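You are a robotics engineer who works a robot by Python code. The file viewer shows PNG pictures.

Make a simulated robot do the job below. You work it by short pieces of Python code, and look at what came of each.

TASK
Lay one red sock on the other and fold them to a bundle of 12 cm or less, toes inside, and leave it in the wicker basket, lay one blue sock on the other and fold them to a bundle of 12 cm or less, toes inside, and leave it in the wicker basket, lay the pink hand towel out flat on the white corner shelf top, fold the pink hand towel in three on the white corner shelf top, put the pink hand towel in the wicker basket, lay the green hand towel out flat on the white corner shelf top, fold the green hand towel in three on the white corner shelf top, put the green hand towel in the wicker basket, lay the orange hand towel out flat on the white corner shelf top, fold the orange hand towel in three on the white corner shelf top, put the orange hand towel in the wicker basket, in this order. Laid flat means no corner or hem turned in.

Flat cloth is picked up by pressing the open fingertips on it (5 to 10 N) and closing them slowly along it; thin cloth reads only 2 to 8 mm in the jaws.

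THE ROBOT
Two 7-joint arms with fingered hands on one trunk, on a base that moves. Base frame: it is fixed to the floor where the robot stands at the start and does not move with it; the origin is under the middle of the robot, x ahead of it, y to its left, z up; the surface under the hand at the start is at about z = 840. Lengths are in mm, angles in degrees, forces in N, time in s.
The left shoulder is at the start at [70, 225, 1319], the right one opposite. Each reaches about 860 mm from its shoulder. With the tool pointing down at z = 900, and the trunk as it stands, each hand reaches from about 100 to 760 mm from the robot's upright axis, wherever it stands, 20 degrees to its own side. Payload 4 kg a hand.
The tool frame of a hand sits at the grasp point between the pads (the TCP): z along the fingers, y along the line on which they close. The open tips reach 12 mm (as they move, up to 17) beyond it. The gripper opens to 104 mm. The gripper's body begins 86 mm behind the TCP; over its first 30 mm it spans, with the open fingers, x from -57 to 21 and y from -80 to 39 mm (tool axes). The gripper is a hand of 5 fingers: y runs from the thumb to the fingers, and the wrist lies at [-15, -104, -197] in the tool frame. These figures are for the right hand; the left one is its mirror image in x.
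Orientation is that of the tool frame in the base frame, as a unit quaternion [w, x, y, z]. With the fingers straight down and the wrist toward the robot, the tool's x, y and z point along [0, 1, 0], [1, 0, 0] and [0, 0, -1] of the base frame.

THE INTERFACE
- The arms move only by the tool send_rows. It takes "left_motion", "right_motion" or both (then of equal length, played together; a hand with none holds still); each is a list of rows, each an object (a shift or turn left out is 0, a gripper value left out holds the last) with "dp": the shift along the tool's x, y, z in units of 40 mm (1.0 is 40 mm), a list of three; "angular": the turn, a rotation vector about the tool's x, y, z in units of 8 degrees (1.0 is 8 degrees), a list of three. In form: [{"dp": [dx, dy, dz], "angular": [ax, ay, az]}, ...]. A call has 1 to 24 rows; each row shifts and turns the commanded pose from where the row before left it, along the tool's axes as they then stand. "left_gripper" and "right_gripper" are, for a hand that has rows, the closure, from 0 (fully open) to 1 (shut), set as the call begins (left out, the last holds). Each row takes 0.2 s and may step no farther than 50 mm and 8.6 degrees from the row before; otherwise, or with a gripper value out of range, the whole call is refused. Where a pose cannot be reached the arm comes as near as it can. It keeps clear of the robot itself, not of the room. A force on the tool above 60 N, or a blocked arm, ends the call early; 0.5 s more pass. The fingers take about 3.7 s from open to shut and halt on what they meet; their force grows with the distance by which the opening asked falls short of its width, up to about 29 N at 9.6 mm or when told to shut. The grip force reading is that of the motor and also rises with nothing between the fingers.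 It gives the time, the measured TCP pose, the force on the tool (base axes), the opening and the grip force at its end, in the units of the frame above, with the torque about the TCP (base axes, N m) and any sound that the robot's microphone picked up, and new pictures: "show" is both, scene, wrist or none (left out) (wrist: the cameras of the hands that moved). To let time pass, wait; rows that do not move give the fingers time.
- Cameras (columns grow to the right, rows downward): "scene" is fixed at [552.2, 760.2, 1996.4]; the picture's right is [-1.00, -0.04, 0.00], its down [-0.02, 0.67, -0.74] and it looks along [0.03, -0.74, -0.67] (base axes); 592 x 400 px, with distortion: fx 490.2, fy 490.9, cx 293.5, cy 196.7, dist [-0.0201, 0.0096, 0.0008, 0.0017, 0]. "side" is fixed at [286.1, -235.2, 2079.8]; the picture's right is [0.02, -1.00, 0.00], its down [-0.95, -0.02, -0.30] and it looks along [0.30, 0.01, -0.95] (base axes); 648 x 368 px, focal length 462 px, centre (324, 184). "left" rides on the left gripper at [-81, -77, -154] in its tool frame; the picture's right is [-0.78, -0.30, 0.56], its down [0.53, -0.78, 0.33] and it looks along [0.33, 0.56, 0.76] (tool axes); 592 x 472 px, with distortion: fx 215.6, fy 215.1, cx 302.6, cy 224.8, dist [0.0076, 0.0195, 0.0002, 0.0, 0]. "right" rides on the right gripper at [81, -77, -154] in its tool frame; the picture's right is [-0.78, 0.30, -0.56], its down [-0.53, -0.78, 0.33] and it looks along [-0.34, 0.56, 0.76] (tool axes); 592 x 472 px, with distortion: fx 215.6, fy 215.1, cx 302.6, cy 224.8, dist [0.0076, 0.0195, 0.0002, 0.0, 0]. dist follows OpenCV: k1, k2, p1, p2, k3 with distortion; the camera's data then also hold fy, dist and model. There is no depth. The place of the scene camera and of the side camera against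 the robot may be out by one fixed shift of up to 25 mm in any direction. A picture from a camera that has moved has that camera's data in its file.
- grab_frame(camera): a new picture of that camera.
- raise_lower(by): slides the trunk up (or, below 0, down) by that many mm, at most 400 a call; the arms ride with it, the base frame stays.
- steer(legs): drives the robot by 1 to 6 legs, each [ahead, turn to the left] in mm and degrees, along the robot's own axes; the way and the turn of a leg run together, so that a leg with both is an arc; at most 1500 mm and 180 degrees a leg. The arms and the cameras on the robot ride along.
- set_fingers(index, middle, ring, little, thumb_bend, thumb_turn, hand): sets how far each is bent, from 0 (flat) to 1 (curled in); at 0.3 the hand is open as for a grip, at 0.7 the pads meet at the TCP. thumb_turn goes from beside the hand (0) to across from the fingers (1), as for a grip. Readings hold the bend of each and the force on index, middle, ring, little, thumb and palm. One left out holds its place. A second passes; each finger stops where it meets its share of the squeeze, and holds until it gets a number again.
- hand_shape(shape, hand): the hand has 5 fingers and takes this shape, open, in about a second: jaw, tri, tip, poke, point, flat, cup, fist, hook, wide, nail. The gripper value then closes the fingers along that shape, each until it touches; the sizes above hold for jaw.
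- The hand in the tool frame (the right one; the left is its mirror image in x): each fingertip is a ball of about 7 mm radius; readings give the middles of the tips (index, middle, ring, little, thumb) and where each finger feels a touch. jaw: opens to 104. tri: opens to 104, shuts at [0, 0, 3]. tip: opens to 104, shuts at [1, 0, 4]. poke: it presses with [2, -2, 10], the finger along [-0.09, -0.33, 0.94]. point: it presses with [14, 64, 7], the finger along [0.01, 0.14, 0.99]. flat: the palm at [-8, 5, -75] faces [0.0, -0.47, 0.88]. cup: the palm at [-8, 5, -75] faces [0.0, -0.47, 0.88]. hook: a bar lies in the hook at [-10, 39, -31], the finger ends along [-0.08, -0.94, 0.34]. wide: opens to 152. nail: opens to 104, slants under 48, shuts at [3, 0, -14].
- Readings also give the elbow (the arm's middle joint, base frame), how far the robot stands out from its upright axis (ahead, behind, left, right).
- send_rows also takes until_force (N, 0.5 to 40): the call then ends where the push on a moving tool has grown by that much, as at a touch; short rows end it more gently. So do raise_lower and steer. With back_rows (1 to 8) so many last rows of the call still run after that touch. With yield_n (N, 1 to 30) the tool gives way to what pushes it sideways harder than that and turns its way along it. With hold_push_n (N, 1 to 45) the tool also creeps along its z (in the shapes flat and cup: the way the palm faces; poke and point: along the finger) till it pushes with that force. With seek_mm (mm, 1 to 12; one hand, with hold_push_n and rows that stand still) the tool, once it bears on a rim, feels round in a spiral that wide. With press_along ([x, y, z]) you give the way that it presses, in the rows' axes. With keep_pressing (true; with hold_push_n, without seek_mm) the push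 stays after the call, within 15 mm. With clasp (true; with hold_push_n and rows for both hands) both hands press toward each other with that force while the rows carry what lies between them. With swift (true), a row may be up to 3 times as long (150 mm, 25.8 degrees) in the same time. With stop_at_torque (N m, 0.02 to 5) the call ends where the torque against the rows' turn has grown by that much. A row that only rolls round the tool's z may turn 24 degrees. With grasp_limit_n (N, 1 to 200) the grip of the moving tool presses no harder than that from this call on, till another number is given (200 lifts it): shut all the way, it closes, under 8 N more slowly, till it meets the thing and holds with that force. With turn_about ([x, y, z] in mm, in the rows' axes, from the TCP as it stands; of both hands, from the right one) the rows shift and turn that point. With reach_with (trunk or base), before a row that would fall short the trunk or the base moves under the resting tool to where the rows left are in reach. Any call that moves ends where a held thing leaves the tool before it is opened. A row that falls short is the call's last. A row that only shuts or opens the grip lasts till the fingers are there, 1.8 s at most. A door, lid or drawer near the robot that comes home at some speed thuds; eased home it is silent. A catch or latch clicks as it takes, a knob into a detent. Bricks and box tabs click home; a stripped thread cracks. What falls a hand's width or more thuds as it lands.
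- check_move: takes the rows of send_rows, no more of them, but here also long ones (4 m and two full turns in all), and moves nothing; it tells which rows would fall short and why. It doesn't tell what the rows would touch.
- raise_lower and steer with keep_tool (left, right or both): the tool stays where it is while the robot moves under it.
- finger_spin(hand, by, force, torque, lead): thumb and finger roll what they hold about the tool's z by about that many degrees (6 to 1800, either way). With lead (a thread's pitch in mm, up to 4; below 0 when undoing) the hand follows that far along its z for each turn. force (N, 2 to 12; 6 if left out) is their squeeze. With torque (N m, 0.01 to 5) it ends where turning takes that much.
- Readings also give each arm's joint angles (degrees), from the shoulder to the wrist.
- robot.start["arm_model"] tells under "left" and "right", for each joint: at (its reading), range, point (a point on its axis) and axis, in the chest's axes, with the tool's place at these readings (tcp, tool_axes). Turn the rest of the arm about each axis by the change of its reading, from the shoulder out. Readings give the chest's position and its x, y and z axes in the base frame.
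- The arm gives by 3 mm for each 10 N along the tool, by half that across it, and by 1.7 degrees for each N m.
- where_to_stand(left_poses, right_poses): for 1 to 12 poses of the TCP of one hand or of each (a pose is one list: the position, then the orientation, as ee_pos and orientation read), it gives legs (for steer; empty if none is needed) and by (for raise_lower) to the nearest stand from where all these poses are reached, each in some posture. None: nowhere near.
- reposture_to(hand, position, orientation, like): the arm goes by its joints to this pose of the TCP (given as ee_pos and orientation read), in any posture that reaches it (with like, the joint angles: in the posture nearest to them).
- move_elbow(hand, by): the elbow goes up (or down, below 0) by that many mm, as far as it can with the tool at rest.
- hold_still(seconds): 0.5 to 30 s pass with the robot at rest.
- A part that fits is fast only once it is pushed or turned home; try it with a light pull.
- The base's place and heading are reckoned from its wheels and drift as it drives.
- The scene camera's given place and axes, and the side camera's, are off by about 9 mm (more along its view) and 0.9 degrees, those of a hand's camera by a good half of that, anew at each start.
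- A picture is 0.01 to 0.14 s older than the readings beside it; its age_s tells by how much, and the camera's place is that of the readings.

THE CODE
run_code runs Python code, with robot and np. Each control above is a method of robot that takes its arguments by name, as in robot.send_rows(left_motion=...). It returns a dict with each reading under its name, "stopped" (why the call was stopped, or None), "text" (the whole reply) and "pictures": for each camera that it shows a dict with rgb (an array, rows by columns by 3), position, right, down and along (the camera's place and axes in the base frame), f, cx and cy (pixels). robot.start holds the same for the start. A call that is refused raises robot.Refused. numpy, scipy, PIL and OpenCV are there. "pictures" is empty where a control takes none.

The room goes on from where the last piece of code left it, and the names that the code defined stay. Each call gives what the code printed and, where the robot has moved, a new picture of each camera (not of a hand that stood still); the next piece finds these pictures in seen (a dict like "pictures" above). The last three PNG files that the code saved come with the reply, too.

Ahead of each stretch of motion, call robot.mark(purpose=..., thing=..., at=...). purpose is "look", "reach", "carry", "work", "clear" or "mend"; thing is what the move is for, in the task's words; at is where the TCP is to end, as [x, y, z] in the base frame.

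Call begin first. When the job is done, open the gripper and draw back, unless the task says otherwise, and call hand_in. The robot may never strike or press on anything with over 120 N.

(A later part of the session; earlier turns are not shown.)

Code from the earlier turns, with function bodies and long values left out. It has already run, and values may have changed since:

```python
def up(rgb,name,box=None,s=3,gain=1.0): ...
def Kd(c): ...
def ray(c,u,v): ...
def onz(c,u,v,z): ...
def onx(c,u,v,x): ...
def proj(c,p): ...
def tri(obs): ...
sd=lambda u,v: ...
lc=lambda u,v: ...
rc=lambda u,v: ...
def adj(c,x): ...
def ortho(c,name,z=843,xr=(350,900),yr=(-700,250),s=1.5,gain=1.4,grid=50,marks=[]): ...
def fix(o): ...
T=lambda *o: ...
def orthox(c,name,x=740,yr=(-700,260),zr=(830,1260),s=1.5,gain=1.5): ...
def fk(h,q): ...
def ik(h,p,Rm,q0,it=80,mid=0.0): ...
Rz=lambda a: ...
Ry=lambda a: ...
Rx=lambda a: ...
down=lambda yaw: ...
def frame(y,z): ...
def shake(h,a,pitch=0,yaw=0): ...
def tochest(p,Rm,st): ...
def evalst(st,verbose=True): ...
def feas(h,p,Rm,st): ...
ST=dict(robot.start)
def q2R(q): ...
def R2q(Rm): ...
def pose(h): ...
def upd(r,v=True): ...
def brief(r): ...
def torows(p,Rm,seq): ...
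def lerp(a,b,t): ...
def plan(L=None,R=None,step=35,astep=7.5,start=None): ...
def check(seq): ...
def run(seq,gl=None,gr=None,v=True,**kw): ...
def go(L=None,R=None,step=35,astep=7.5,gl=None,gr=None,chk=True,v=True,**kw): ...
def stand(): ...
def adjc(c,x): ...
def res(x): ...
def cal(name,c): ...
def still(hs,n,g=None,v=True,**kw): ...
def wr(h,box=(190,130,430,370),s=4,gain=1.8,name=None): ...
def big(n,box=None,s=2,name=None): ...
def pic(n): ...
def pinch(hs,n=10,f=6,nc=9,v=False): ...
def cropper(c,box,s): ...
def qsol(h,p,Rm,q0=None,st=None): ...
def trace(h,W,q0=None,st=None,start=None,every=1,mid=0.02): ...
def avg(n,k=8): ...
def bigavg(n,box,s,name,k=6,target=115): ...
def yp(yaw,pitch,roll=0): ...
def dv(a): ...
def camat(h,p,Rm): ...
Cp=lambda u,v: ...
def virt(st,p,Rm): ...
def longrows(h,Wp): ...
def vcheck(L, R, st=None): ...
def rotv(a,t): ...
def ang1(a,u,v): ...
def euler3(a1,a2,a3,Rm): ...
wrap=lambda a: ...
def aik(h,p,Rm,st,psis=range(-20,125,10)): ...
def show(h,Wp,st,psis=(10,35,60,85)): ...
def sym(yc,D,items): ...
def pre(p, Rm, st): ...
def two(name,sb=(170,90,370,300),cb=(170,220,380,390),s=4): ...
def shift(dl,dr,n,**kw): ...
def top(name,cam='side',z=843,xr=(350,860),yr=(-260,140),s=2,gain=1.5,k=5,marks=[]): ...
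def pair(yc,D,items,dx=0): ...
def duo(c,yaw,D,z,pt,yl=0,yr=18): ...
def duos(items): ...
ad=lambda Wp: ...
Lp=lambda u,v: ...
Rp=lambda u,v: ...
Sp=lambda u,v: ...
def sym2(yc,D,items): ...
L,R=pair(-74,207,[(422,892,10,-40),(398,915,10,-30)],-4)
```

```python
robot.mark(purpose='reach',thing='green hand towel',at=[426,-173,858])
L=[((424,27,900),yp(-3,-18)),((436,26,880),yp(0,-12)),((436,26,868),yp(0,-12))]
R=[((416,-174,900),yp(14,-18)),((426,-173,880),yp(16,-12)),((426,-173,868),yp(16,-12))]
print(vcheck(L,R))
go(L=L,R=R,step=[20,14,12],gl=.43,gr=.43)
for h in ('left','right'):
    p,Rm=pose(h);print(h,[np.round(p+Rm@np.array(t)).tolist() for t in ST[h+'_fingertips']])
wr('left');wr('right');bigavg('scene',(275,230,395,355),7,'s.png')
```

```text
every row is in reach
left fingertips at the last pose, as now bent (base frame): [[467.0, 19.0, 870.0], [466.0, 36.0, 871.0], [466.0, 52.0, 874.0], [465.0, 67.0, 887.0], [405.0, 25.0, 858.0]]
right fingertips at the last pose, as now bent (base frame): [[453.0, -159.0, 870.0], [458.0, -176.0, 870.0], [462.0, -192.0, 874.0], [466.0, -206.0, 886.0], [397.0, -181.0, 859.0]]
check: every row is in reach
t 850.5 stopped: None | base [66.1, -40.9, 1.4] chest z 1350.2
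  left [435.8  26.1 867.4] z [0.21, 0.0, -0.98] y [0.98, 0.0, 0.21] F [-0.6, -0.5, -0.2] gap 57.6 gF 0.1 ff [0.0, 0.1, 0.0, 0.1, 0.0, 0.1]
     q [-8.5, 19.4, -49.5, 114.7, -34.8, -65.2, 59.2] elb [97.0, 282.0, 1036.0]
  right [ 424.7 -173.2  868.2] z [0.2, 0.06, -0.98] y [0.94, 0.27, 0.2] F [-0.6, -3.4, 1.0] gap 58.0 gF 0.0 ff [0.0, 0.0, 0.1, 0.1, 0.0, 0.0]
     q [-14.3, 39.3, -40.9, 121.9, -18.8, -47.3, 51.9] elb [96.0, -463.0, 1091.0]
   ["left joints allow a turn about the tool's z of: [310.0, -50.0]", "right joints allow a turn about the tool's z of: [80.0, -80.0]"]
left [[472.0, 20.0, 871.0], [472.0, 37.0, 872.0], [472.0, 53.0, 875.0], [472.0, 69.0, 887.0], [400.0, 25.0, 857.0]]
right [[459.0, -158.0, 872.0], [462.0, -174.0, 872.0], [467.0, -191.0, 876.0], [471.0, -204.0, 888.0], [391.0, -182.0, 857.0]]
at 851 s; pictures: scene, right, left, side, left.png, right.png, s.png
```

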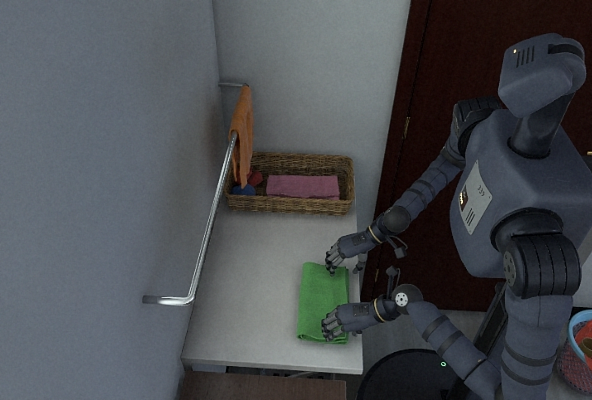

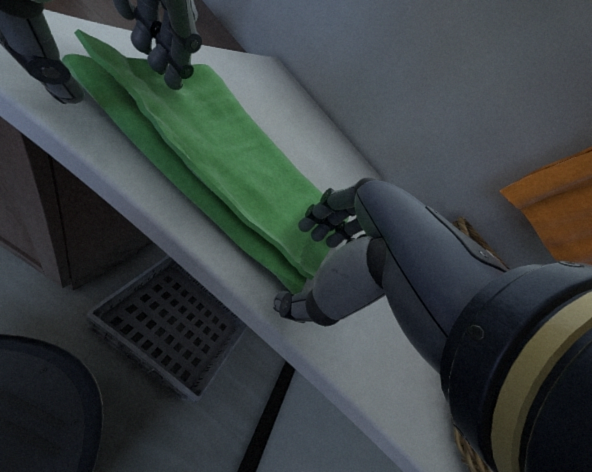

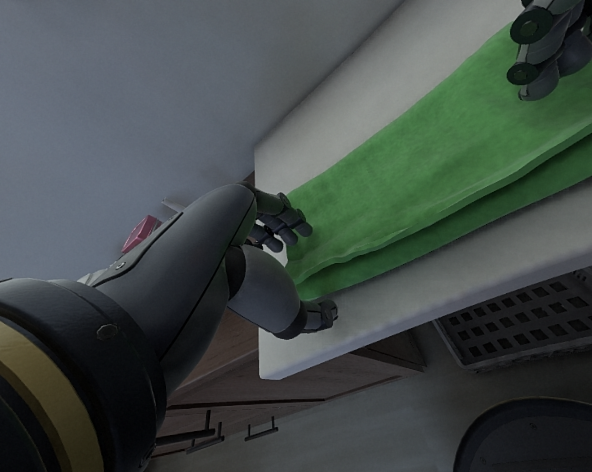

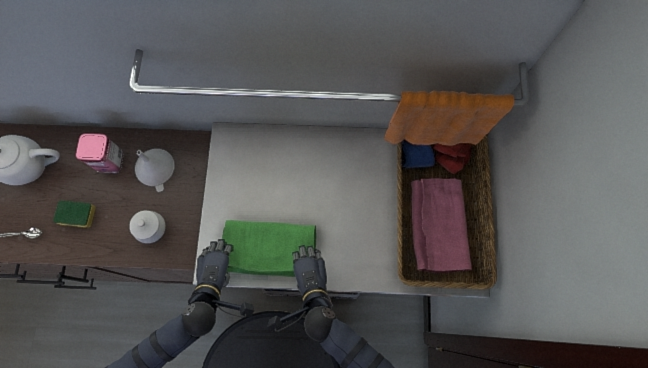

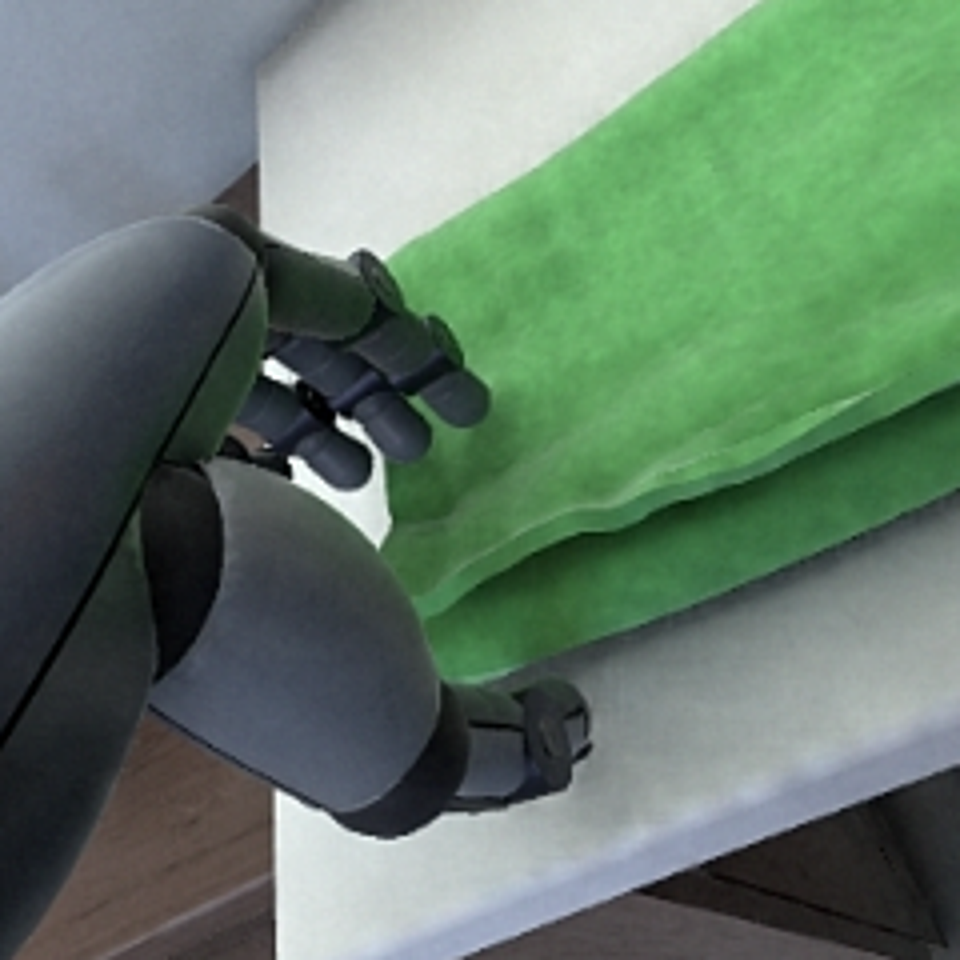

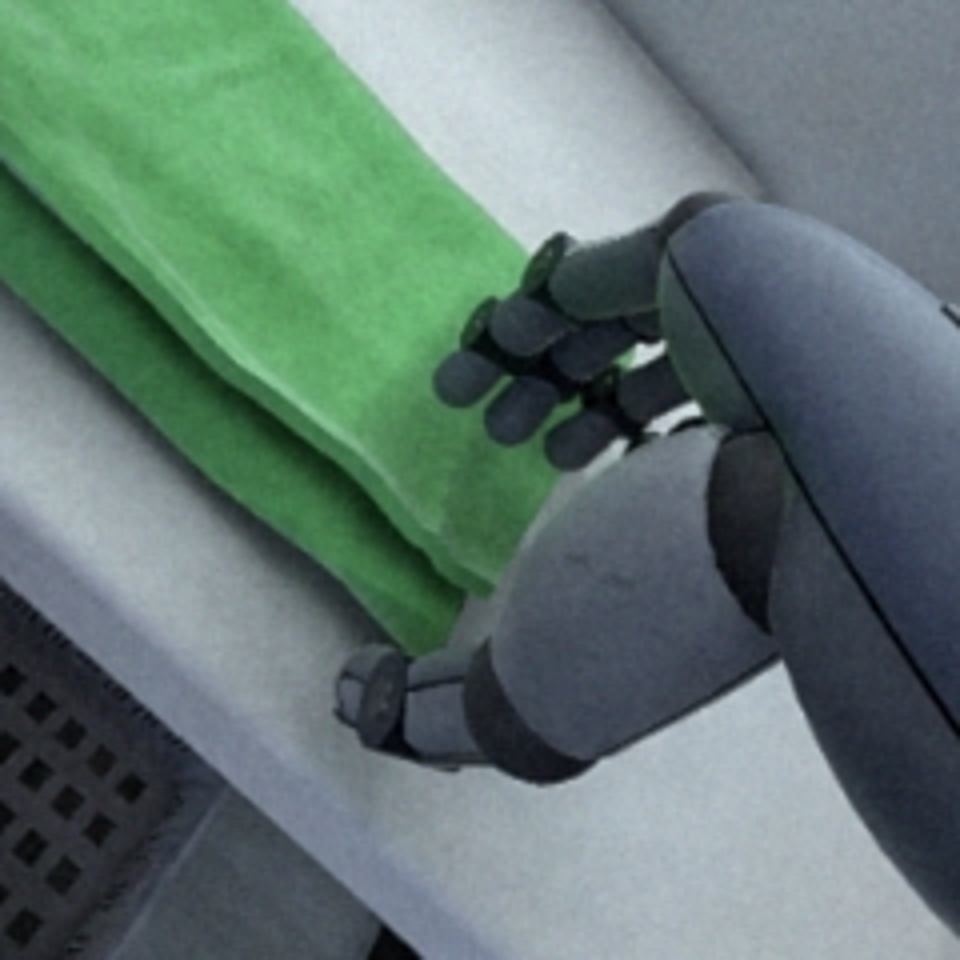

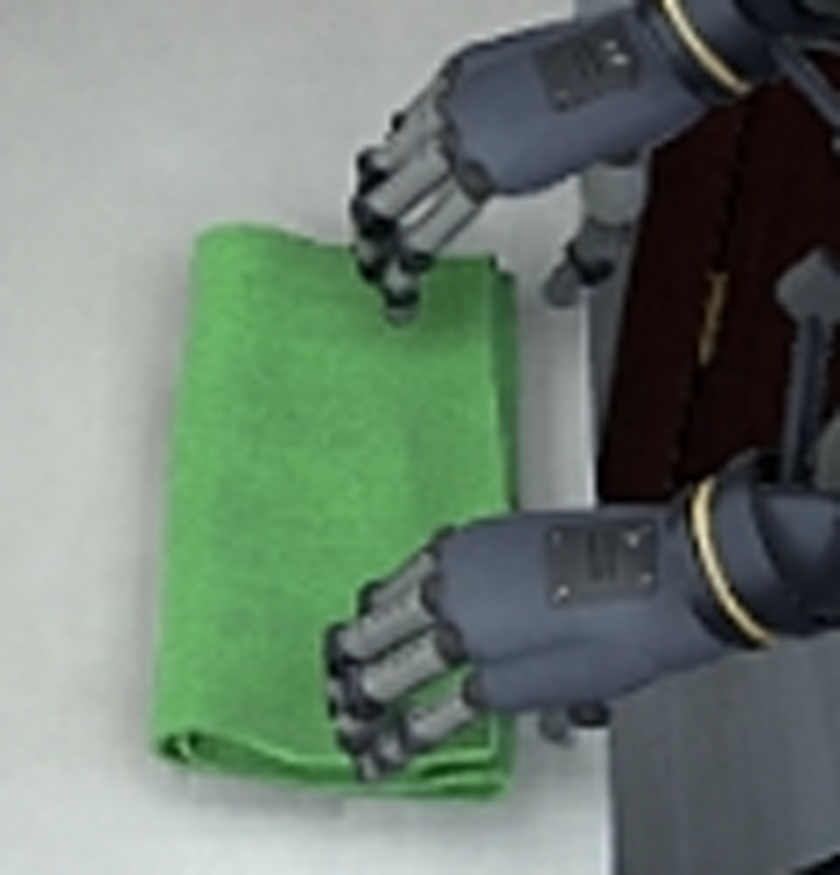

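```python
pinch(['left','right'],n=5,f=5,nc=11,v=True)
robot.mark(purpose='carry',thing='green hand towel',at=[455,-165,925])
L,R=duos([((433,-73),-3,199,880,-12,3,19),((460,-64),-3,199,925,-13,3,19)])
go(L=L,R=R,step=[10,20])
wr('left');wr('right');bigavg('scene',(265,220,385,355),7,'s.png')
```

```text
pressed [([437.7, 25.6, 860.7], [0.2, 0.8, 5.9]), ([427.0, -172.2, 859.7], [-1.7, -4.6, 5.4])]
t 858.0 stopped: None | base [66.1, -40.9, 1.4] chest z 1350.2
  left [438.3  25.3 860.2] z [0.21, -0.0, -0.98] y [0.98, 0.0, 0.21] F [2.8, -0.3, 5.4] gap 0.0 gF 28.7 ff [0.0, 0.0, 0.0, 0.0, 0.0, 0.1]
     q [-8.5, 19.1, -49.3, 112.9, -35.3, -63.6, 59.9] elb [98.0, 280.0, 1035.0]
  right [ 428.1 -171.1  857.9] z [0.2, 0.06, -0.98] y [0.94, 0.27, 0.21] F [-1.2, -0.1, 5.7] gap 3.1 gF 29.1 ff [0.0, 0.0, 0.0, 0.1, 0.1, 0.0]
     q [-14.1, 38.0, -40.9, 119.4, -19.8, -45.4, 52.1] elb [96.0, -457.0, 1087.0]
   ["left joints allow a turn about the tool's z of: [310.0, -50.0]", "right joints allow a turn about the tool's z of: [70.0, -80.0]"]
shut [([-7.2, 6.5, 4.6], [13.3, 4.0, 4.3], [-0.5, -11.7, 3.0]), ([5.8, 11.1, 5.8], [-12.5, 11.0, 3.3], [1.3, -6.9, 2.4])]
check: every row is in reach
t 859.8 stopped: None | base [66.1, -40.9, 1.4] chest z 1350.2
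  left [464.8  34.9 921.4] z [0.22, 0.01, -0.98] y [0.98, -0.0, 0.22] F [-0.1, -3.5, -2.6] gap 0.0 gF 28.8 ff [0.0, 0.0, 0.0, 0.1, 0.0, 0.0]
     q [-4.4, 19.0, -46.3, 121.6, -27.9, -71.8, 51.0] elb [121.0, 281.0, 1033.0]
  right [ 454.8 -164.5  920.6] z [0.21, 0.06, -0.98] y [0.94, 0.26, 0.22] F [-0.7, 0.8, -2.2] gap 3.1 gF 29.1 ff [0.1, 0.0, 0.0, 0.0, 0.0, 0.0]
     q [-7.9, 39.1, -40.2, 127.9, -10.7, -55.9, 46.6] elb [125.0, -461.0, 1086.0]
   ["left joints allow a turn about the tool's z of: [310.0, -50.0]", "right joints allow a turn about the tool's z of: [80.0, -300.0]"]
at 860 s; pictures: scene, right, left, side, left.png, right.png, s.png
```

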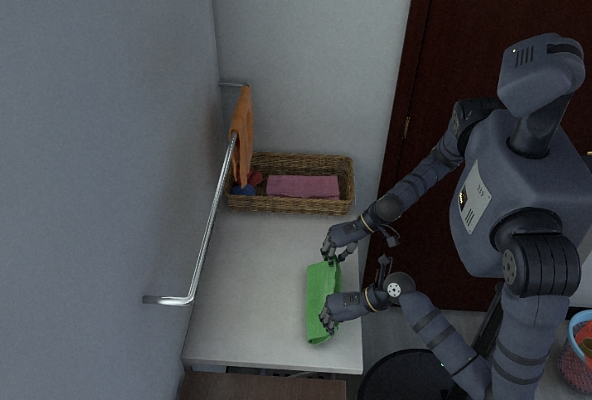

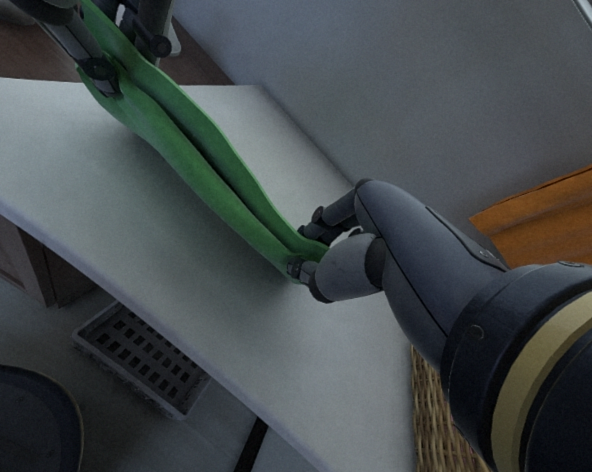

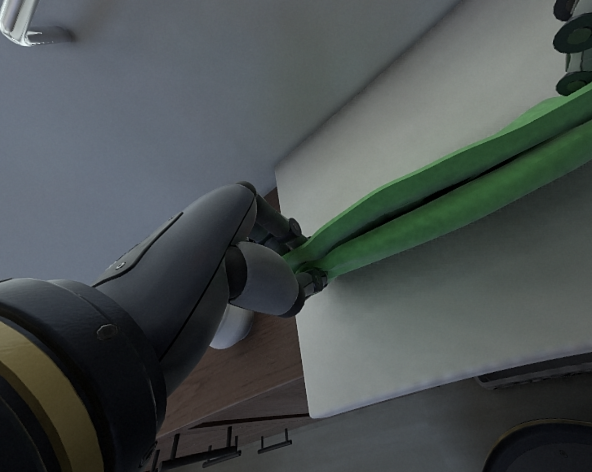

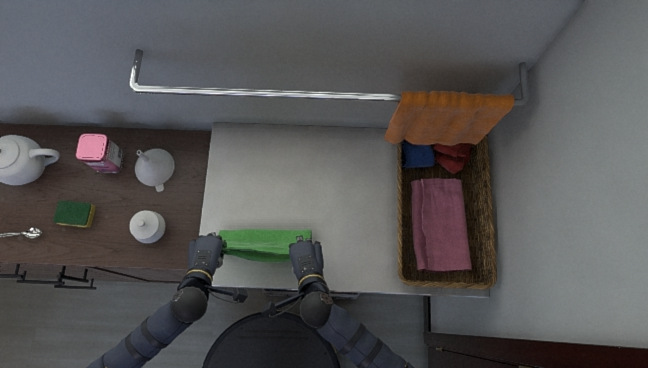

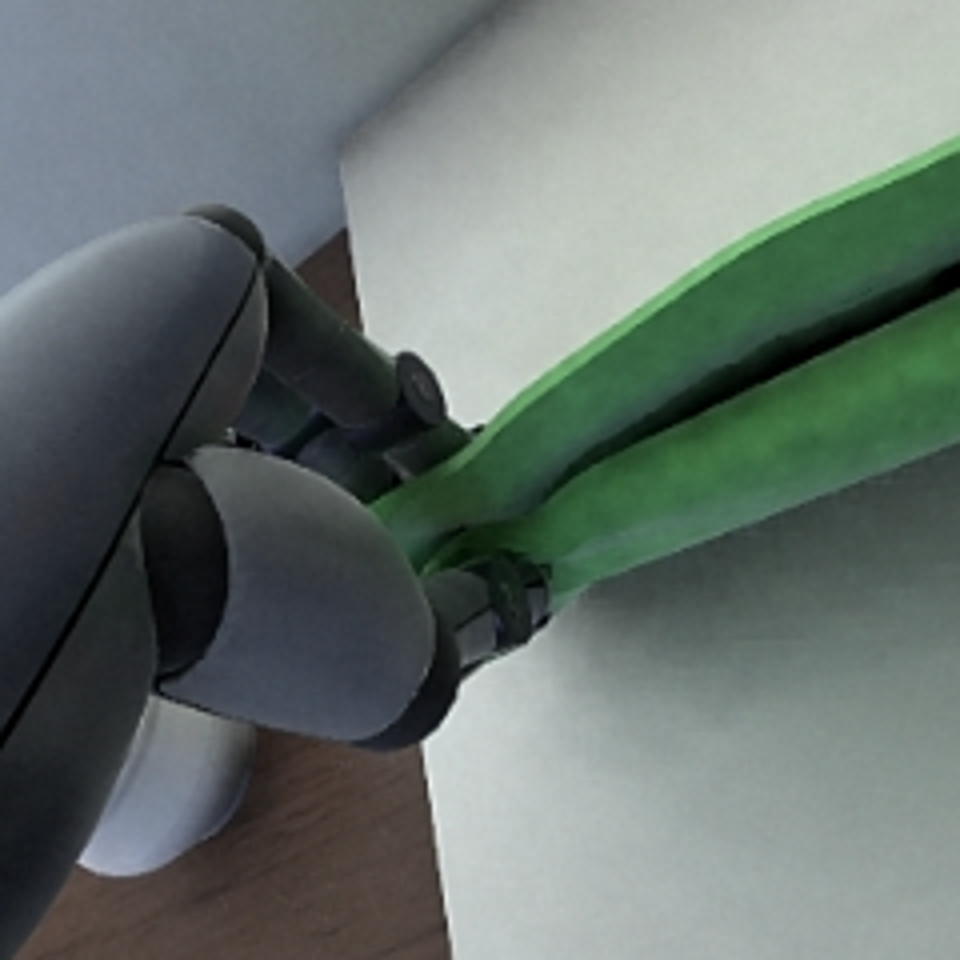

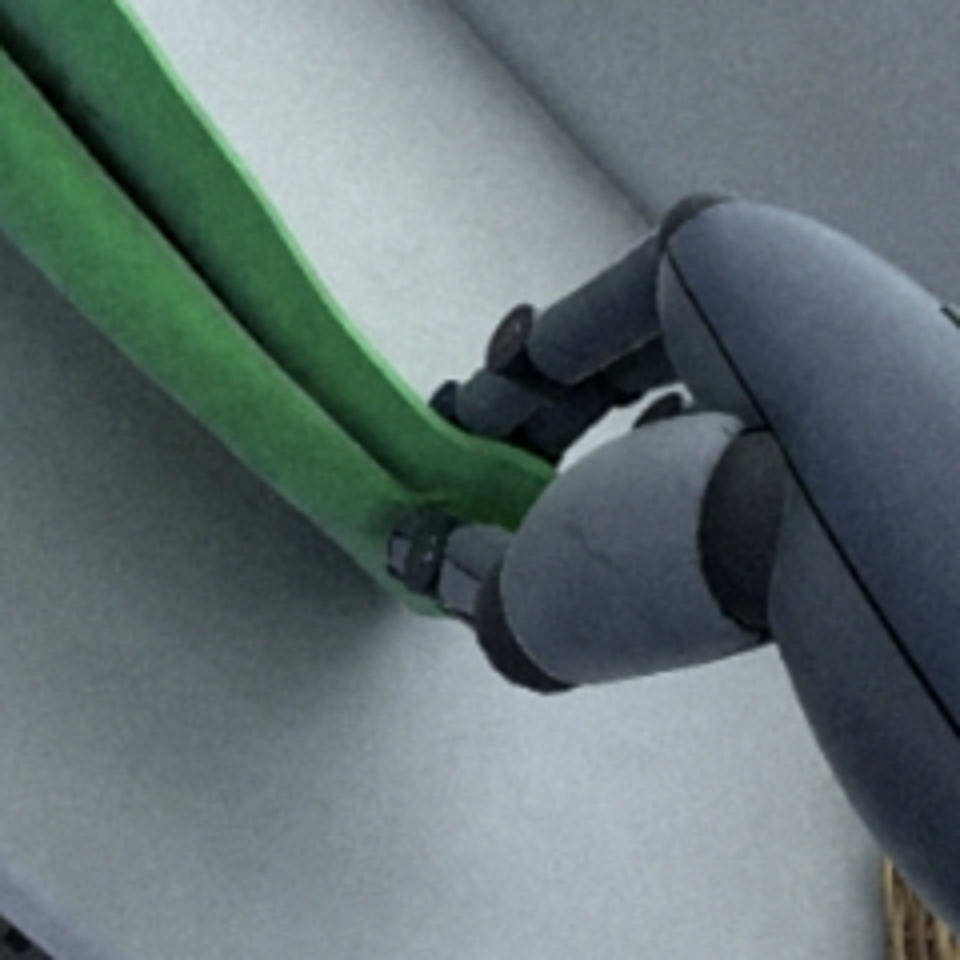

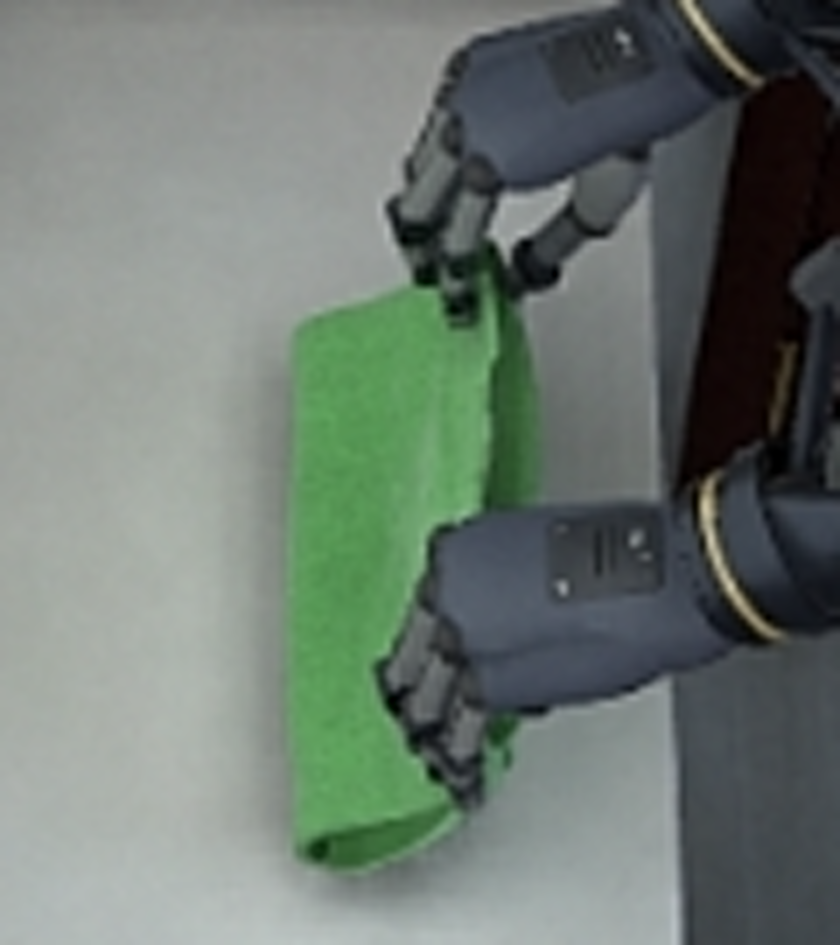

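```python
robot.mark(purpose='carry',thing='green hand towel',at=[460,-511,893])
L,R=duos([((515,-35),-3,199,985,-15,3,20),((590,5),0,199,1075,-18,1,19)])
print(vcheck(L,R))
go(L=L,R=R,step=[28,32],v=False)
upd(robot.steer(legs=[[35,-60]]))
top('a.png',xr=(340,860),yr=(-700,-330),z=921);bigavg('scene',(200,110,400,260),5,'s.png')
```

```text
every row is in reach
left fingertips at the last pose, as now bent (base frame): [[597.0, 99.0, 1073.0], [594.0, 120.0, 1073.0], [589.0, 133.0, 1075.0], [587.0, 148.0, 1088.0], [579.0, 103.0, 1069.0]]
right fingertips at the last pose, as now bent (base frame): [[599.0, -83.0, 1074.0], [604.0, -100.0, 1076.0], [602.0, -117.0, 1077.0], [605.0, -133.0, 1088.0], [584.0, -94.0, 1071.0]]
check: every row is in reach
t 865.6 stopped: None | base [98.8, -55.6, -58.5] chest z 1351.2
  left [ 486.  -434.4 1075.8] z [0.16, -0.27, -0.95] y [0.49, -0.81, 0.31] F [-1.5, -1.0, -0.4] gap 0.0 gF 29.4 ff [0.1, 0.0, 0.0, 0.0, 0.0, 0.0]
     q [18.4, 22.0, -31.4, 126.0, -3.2, -83.9, 37.8] elb [483.0, -36.0, 1063.0]
  right [ 314.  -533.8 1074.5] z [0.23, -0.2, -0.95] y [0.73, -0.62, 0.31] F [-1.6, -0.3, -2.3] gap 2.4 gF 28.9 ff [0.0, 0.0, 0.0, 0.0, 0.0, 0.0]
     q [25.4, 24.4, -40.2, 123.1, 8.9, -76.3, 33.5] elb [-89.0, -421.0, 1081.0]
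at 866 s; pictures: scene, right, left, side, a.png, s.png
```

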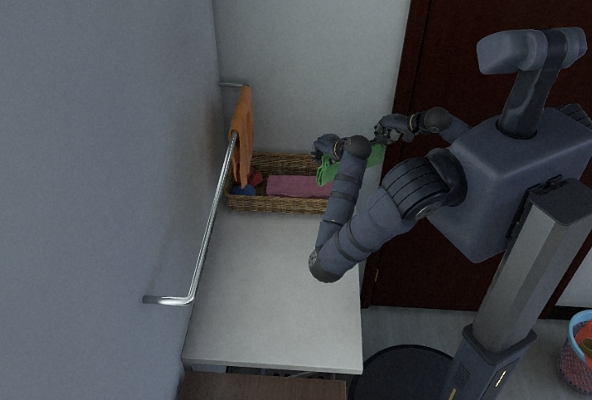

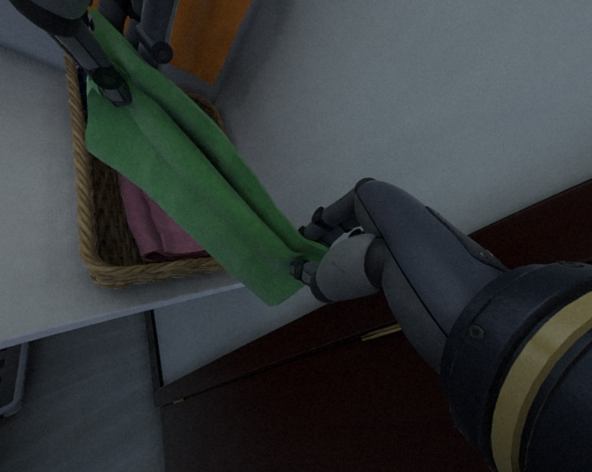

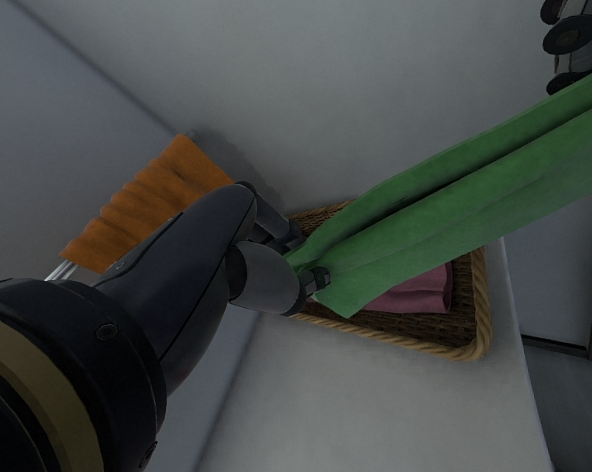

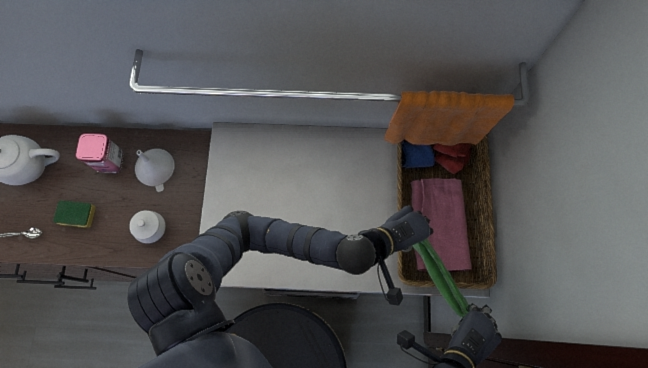

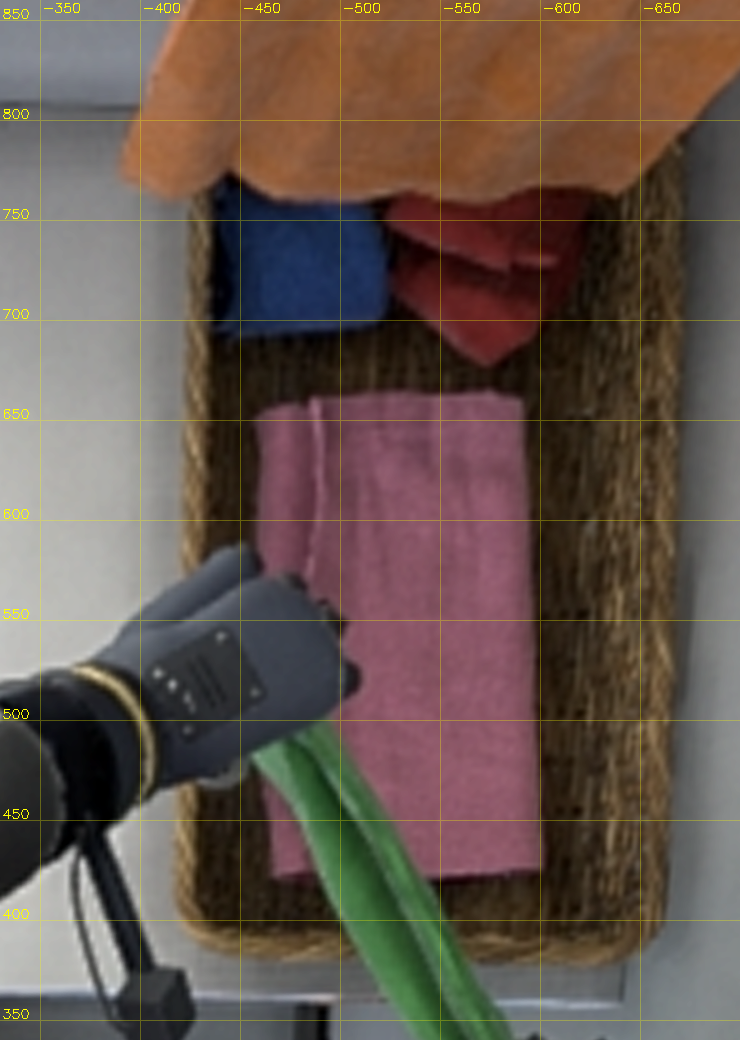

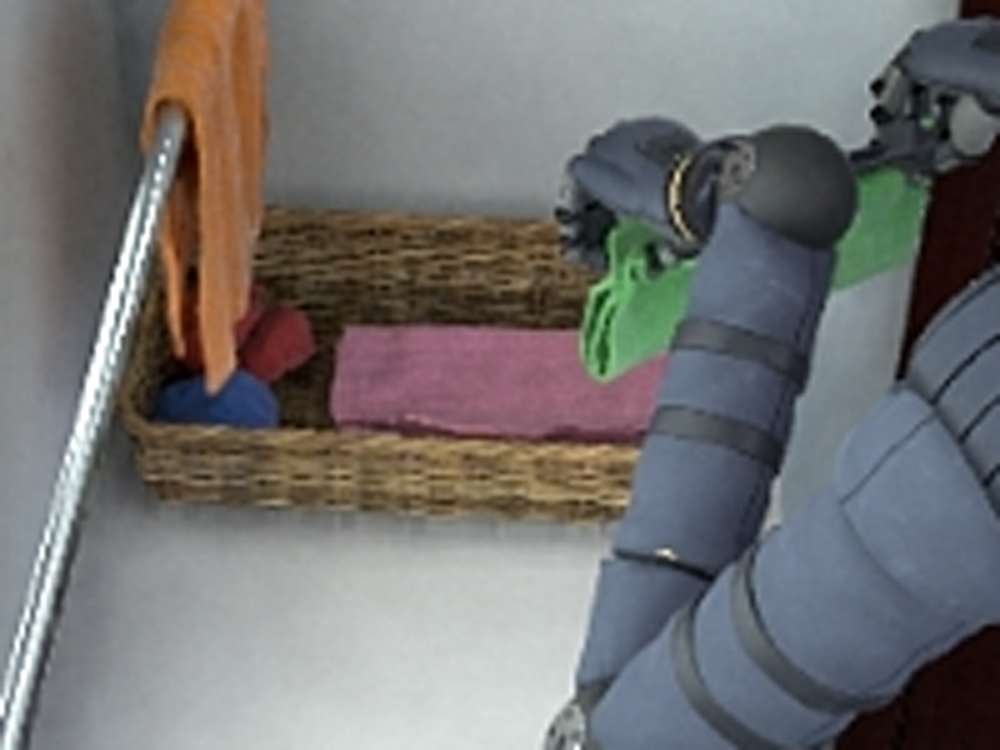

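```python
top('l.png',cam='left',xr=(340,700),yr=(-700,-330),z=921,gain=2.6);top('r.png',cam='right',xr=(340,860),yr=(-700,-330),z=921,gain=3.2)
cl=pic('left');cr=pic('right')
print(tri([(cl,348,318),(cr,86,150)]))
```

```text
(array([ 503.6, -420.4,  976.1]), [0.1, 0.1])
at 866 s; pictures: l.png, r.png
```

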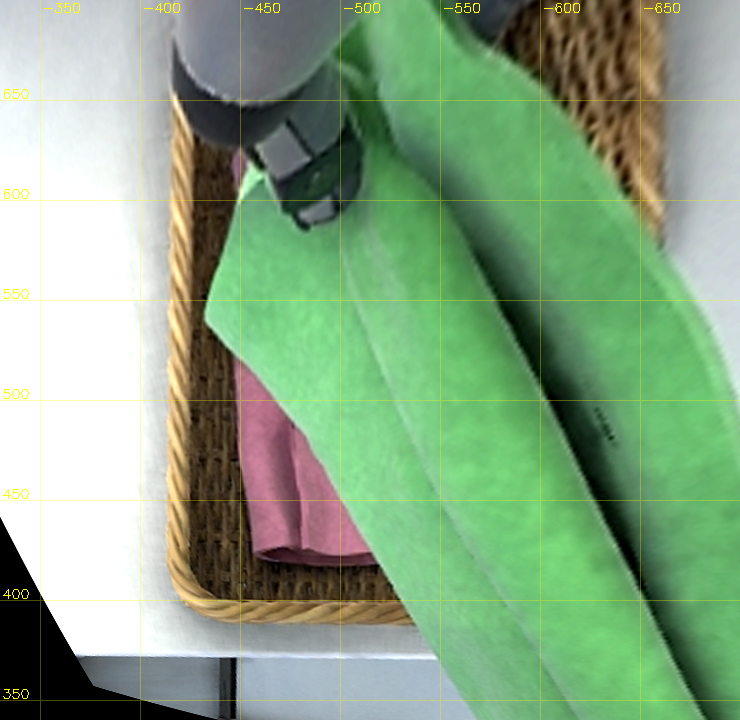

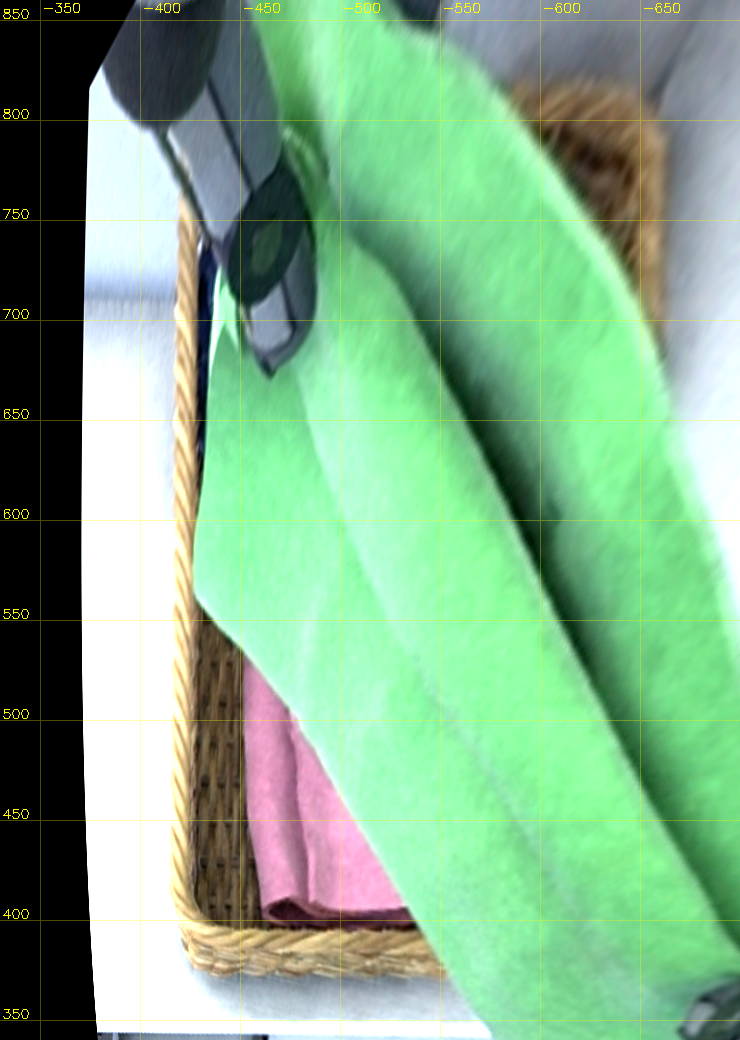

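```python
robot.mark(purpose='carry',thing='green hand towel',at=[457,-511,892])
L,R=duos([((513,-550),-80,199,1075,-19,5,21),((557,-580),-90,199,1032,-20,8,22),((557,-591),-90,199,985,-20,8,22),((557,-582),-90,199,962,-19,8,22)])
print(vcheck(L,R))
go(L=L,R=R,step=[32,26,20,13])
top('a.png',xr=(340,860),yr=(-700,-330),z=880);wr('left',(200,100,592,400),2);wr('right',(0,60,400,400),2)
```

```text
every row is in reach
left fingertips at the last pose, as now bent (base frame): [[650.0, -591.0, 960.0], [669.0, -583.0, 960.0], [682.0, -577.0, 961.0], [698.0, -574.0, 974.0], [649.0, -572.0, 955.0]]
right fingertips at the last pose, as now bent (base frame): [[467.0, -590.0, 961.0], [451.0, -598.0, 962.0], [434.0, -595.0, 963.0], [418.0, -598.0, 975.0], [455.0, -577.0, 959.0]]
check: every row is in reach
t 869.0 stopped: None | base [98.8, -55.6, -58.5] chest z 1351.0
  left [ 656.7 -582.4  961.3] z [0.04, -0.32, -0.95] y [0.13, -0.94, 0.33] F [-2.4, -0.2, 0.1] gap 0.0 gF 29.0 ff [0.1, 0.1, 0.0, 0.0, 0.0, 0.0]
     q [42.3, 21.7, -32.0, 57.6, 51.7, -35.0, -18.8] elb [537.0, -129.0, 1133.0]
  right [ 458.6 -581.1  961.6] z [0.13, -0.3, -0.95] y [0.36, -0.88, 0.33] F [-0.6, -1.5, 0.4] gap 2.4 gF 28.9 ff [0.1, 0.0, 0.0, 0.0, 0.1, 0.0]
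     q [38.5, -1.1, -57.4, 72.7, -20.2, -71.8, 69.8] elb [73.0, -403.0, 1100.0]
   ["left joints allow a turn about the tool's z of: [40.0, -110.0]", "right joints allow a turn about the tool's z of: [20.0, -140.0]"]
at 869 s; pictures: scene, right, left, side, a.png, left.png, right.png
```

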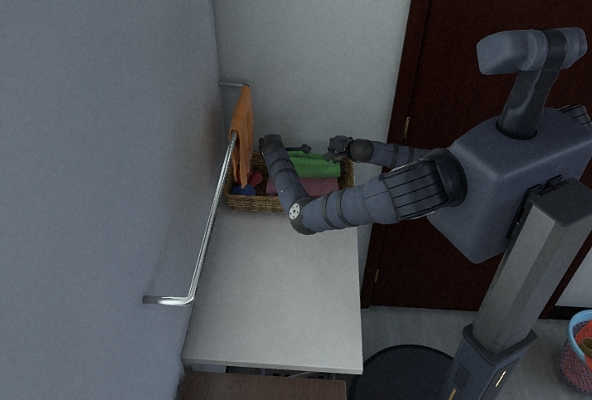

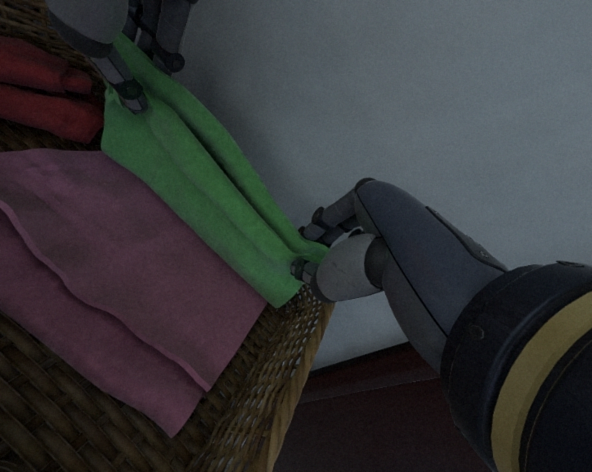

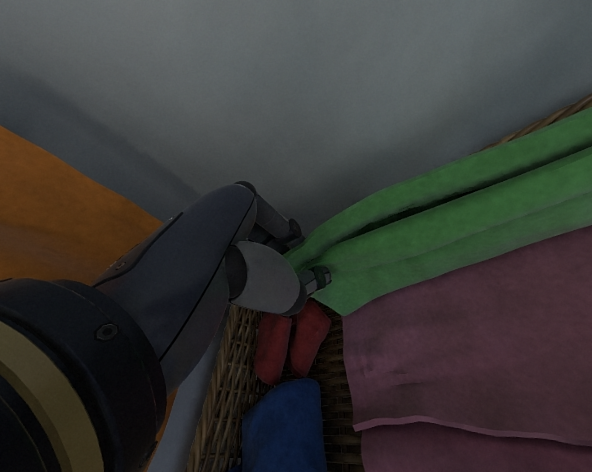

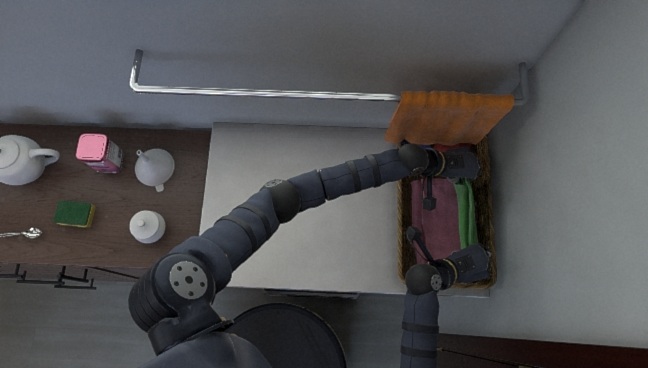

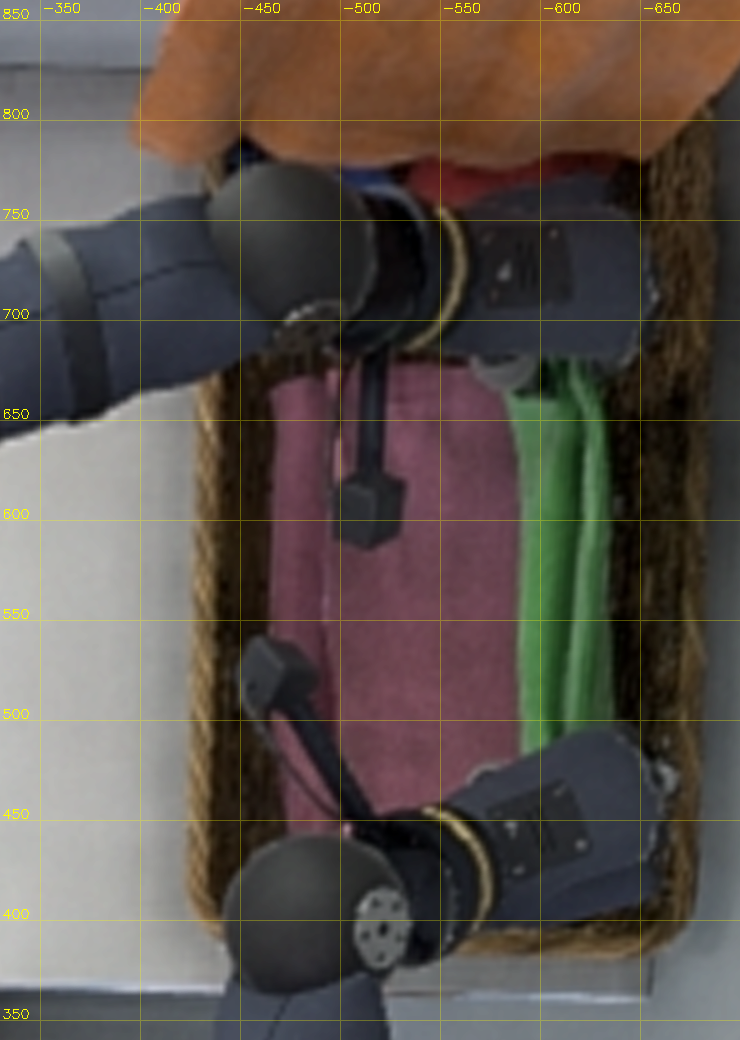

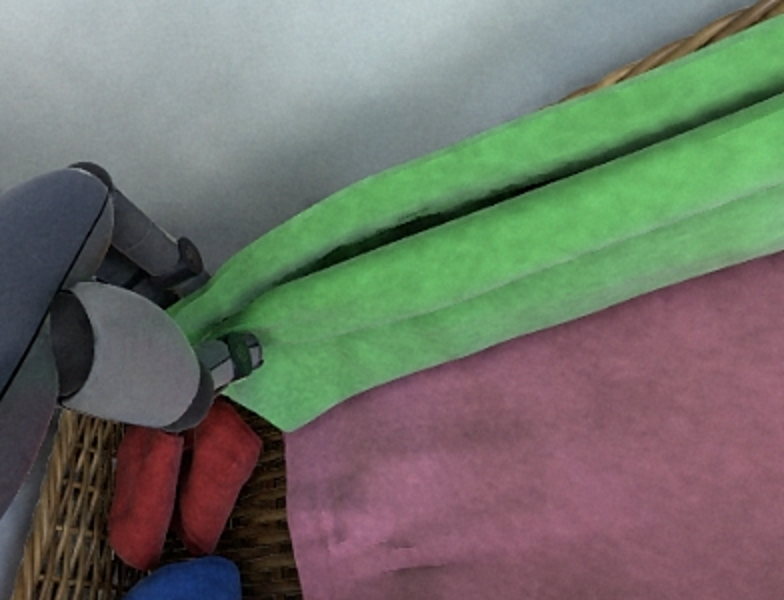

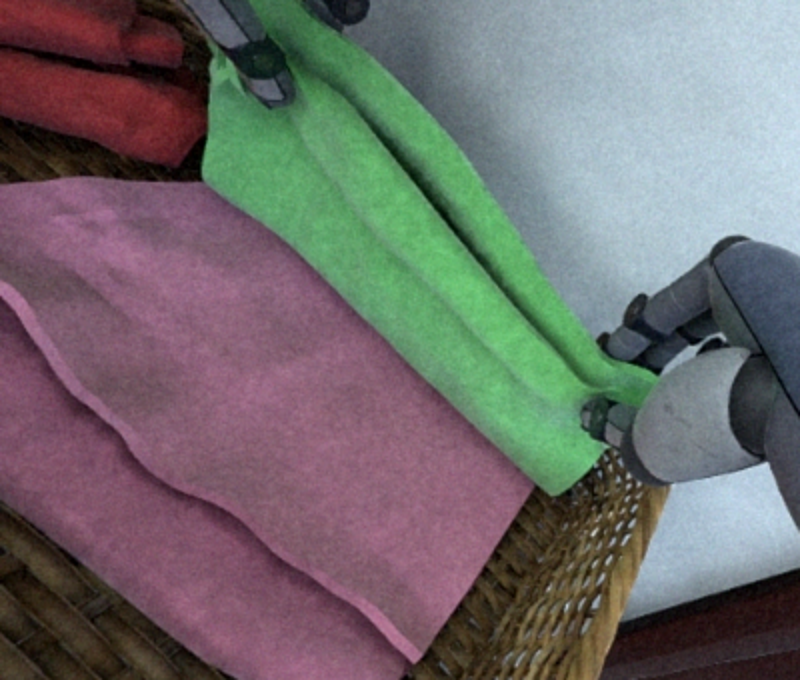

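```python
L,R=duos([((557,-548),-90,199,935,-13,8,22),((557,-519),-90,199,905,-7,8,22),((557,-511),-89.5,199,891,-4,7,21)])
print(vcheck(L,R))
go(L=L,R=R,step=[22,18,8])
top('a.png',xr=(340,860),yr=(-700,-330),z=885);wr('left',(200,100,592,400),2);wr('right',(0,60,400,400),2)
```

```text
every row is in reach
left fingertips at the last pose, as now bent (base frame): [[649.0, -518.0, 887.0], [668.0, -509.0, 889.0], [682.0, -505.0, 891.0], [698.0, -505.0, 904.0], [648.0, -500.0, 888.0]]
right fingertips at the last pose, as now bent (base frame): [[466.0, -520.0, 887.0], [450.0, -528.0, 888.0], [433.0, -526.0, 891.0], [418.0, -531.0, 904.0], [452.0, -508.0, 890.0]]
check: every row is in reach
t 871.4 stopped: None | base [98.8, -55.6, -58.5] chest z 1351.4
  left [ 655.6 -510.3  891.7] z [0.01, -0.07, -1.0] y [0.13, -0.99, 0.07] F [-2.2, -0.5, 0.6] gap 0.0 gF 29.3 ff [0.1, 0.0, 0.0, 0.0, 0.0, 0.1]
     q [39.1, 25.0, -34.9, 57.8, 50.2, -44.7, -16.8] elb [543.0, -105.0, 1126.0]
  right [ 457.2 -512.2  891.5] z [0.02, -0.07, -1.0] y [0.36, -0.93, 0.07] F [-0.3, -1.7, 0.8] gap 2.4 gF 29.3 ff [0.1, 0.1, 0.0, 0.0, 0.2, 0.0]
     q [46.2, -2.0, -75.6, 65.4, 3.4, -75.2, 81.7] elb [94.0, -422.0, 1127.0]
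   ["left joints allow a turn about the tool's z of: [40.0, -110.0]", "right joints allow a turn about the tool's z of: [30.0, -120.0]"]
at 872 s; pictures: scene, right, left, side, a.png, left.png, right.png
```

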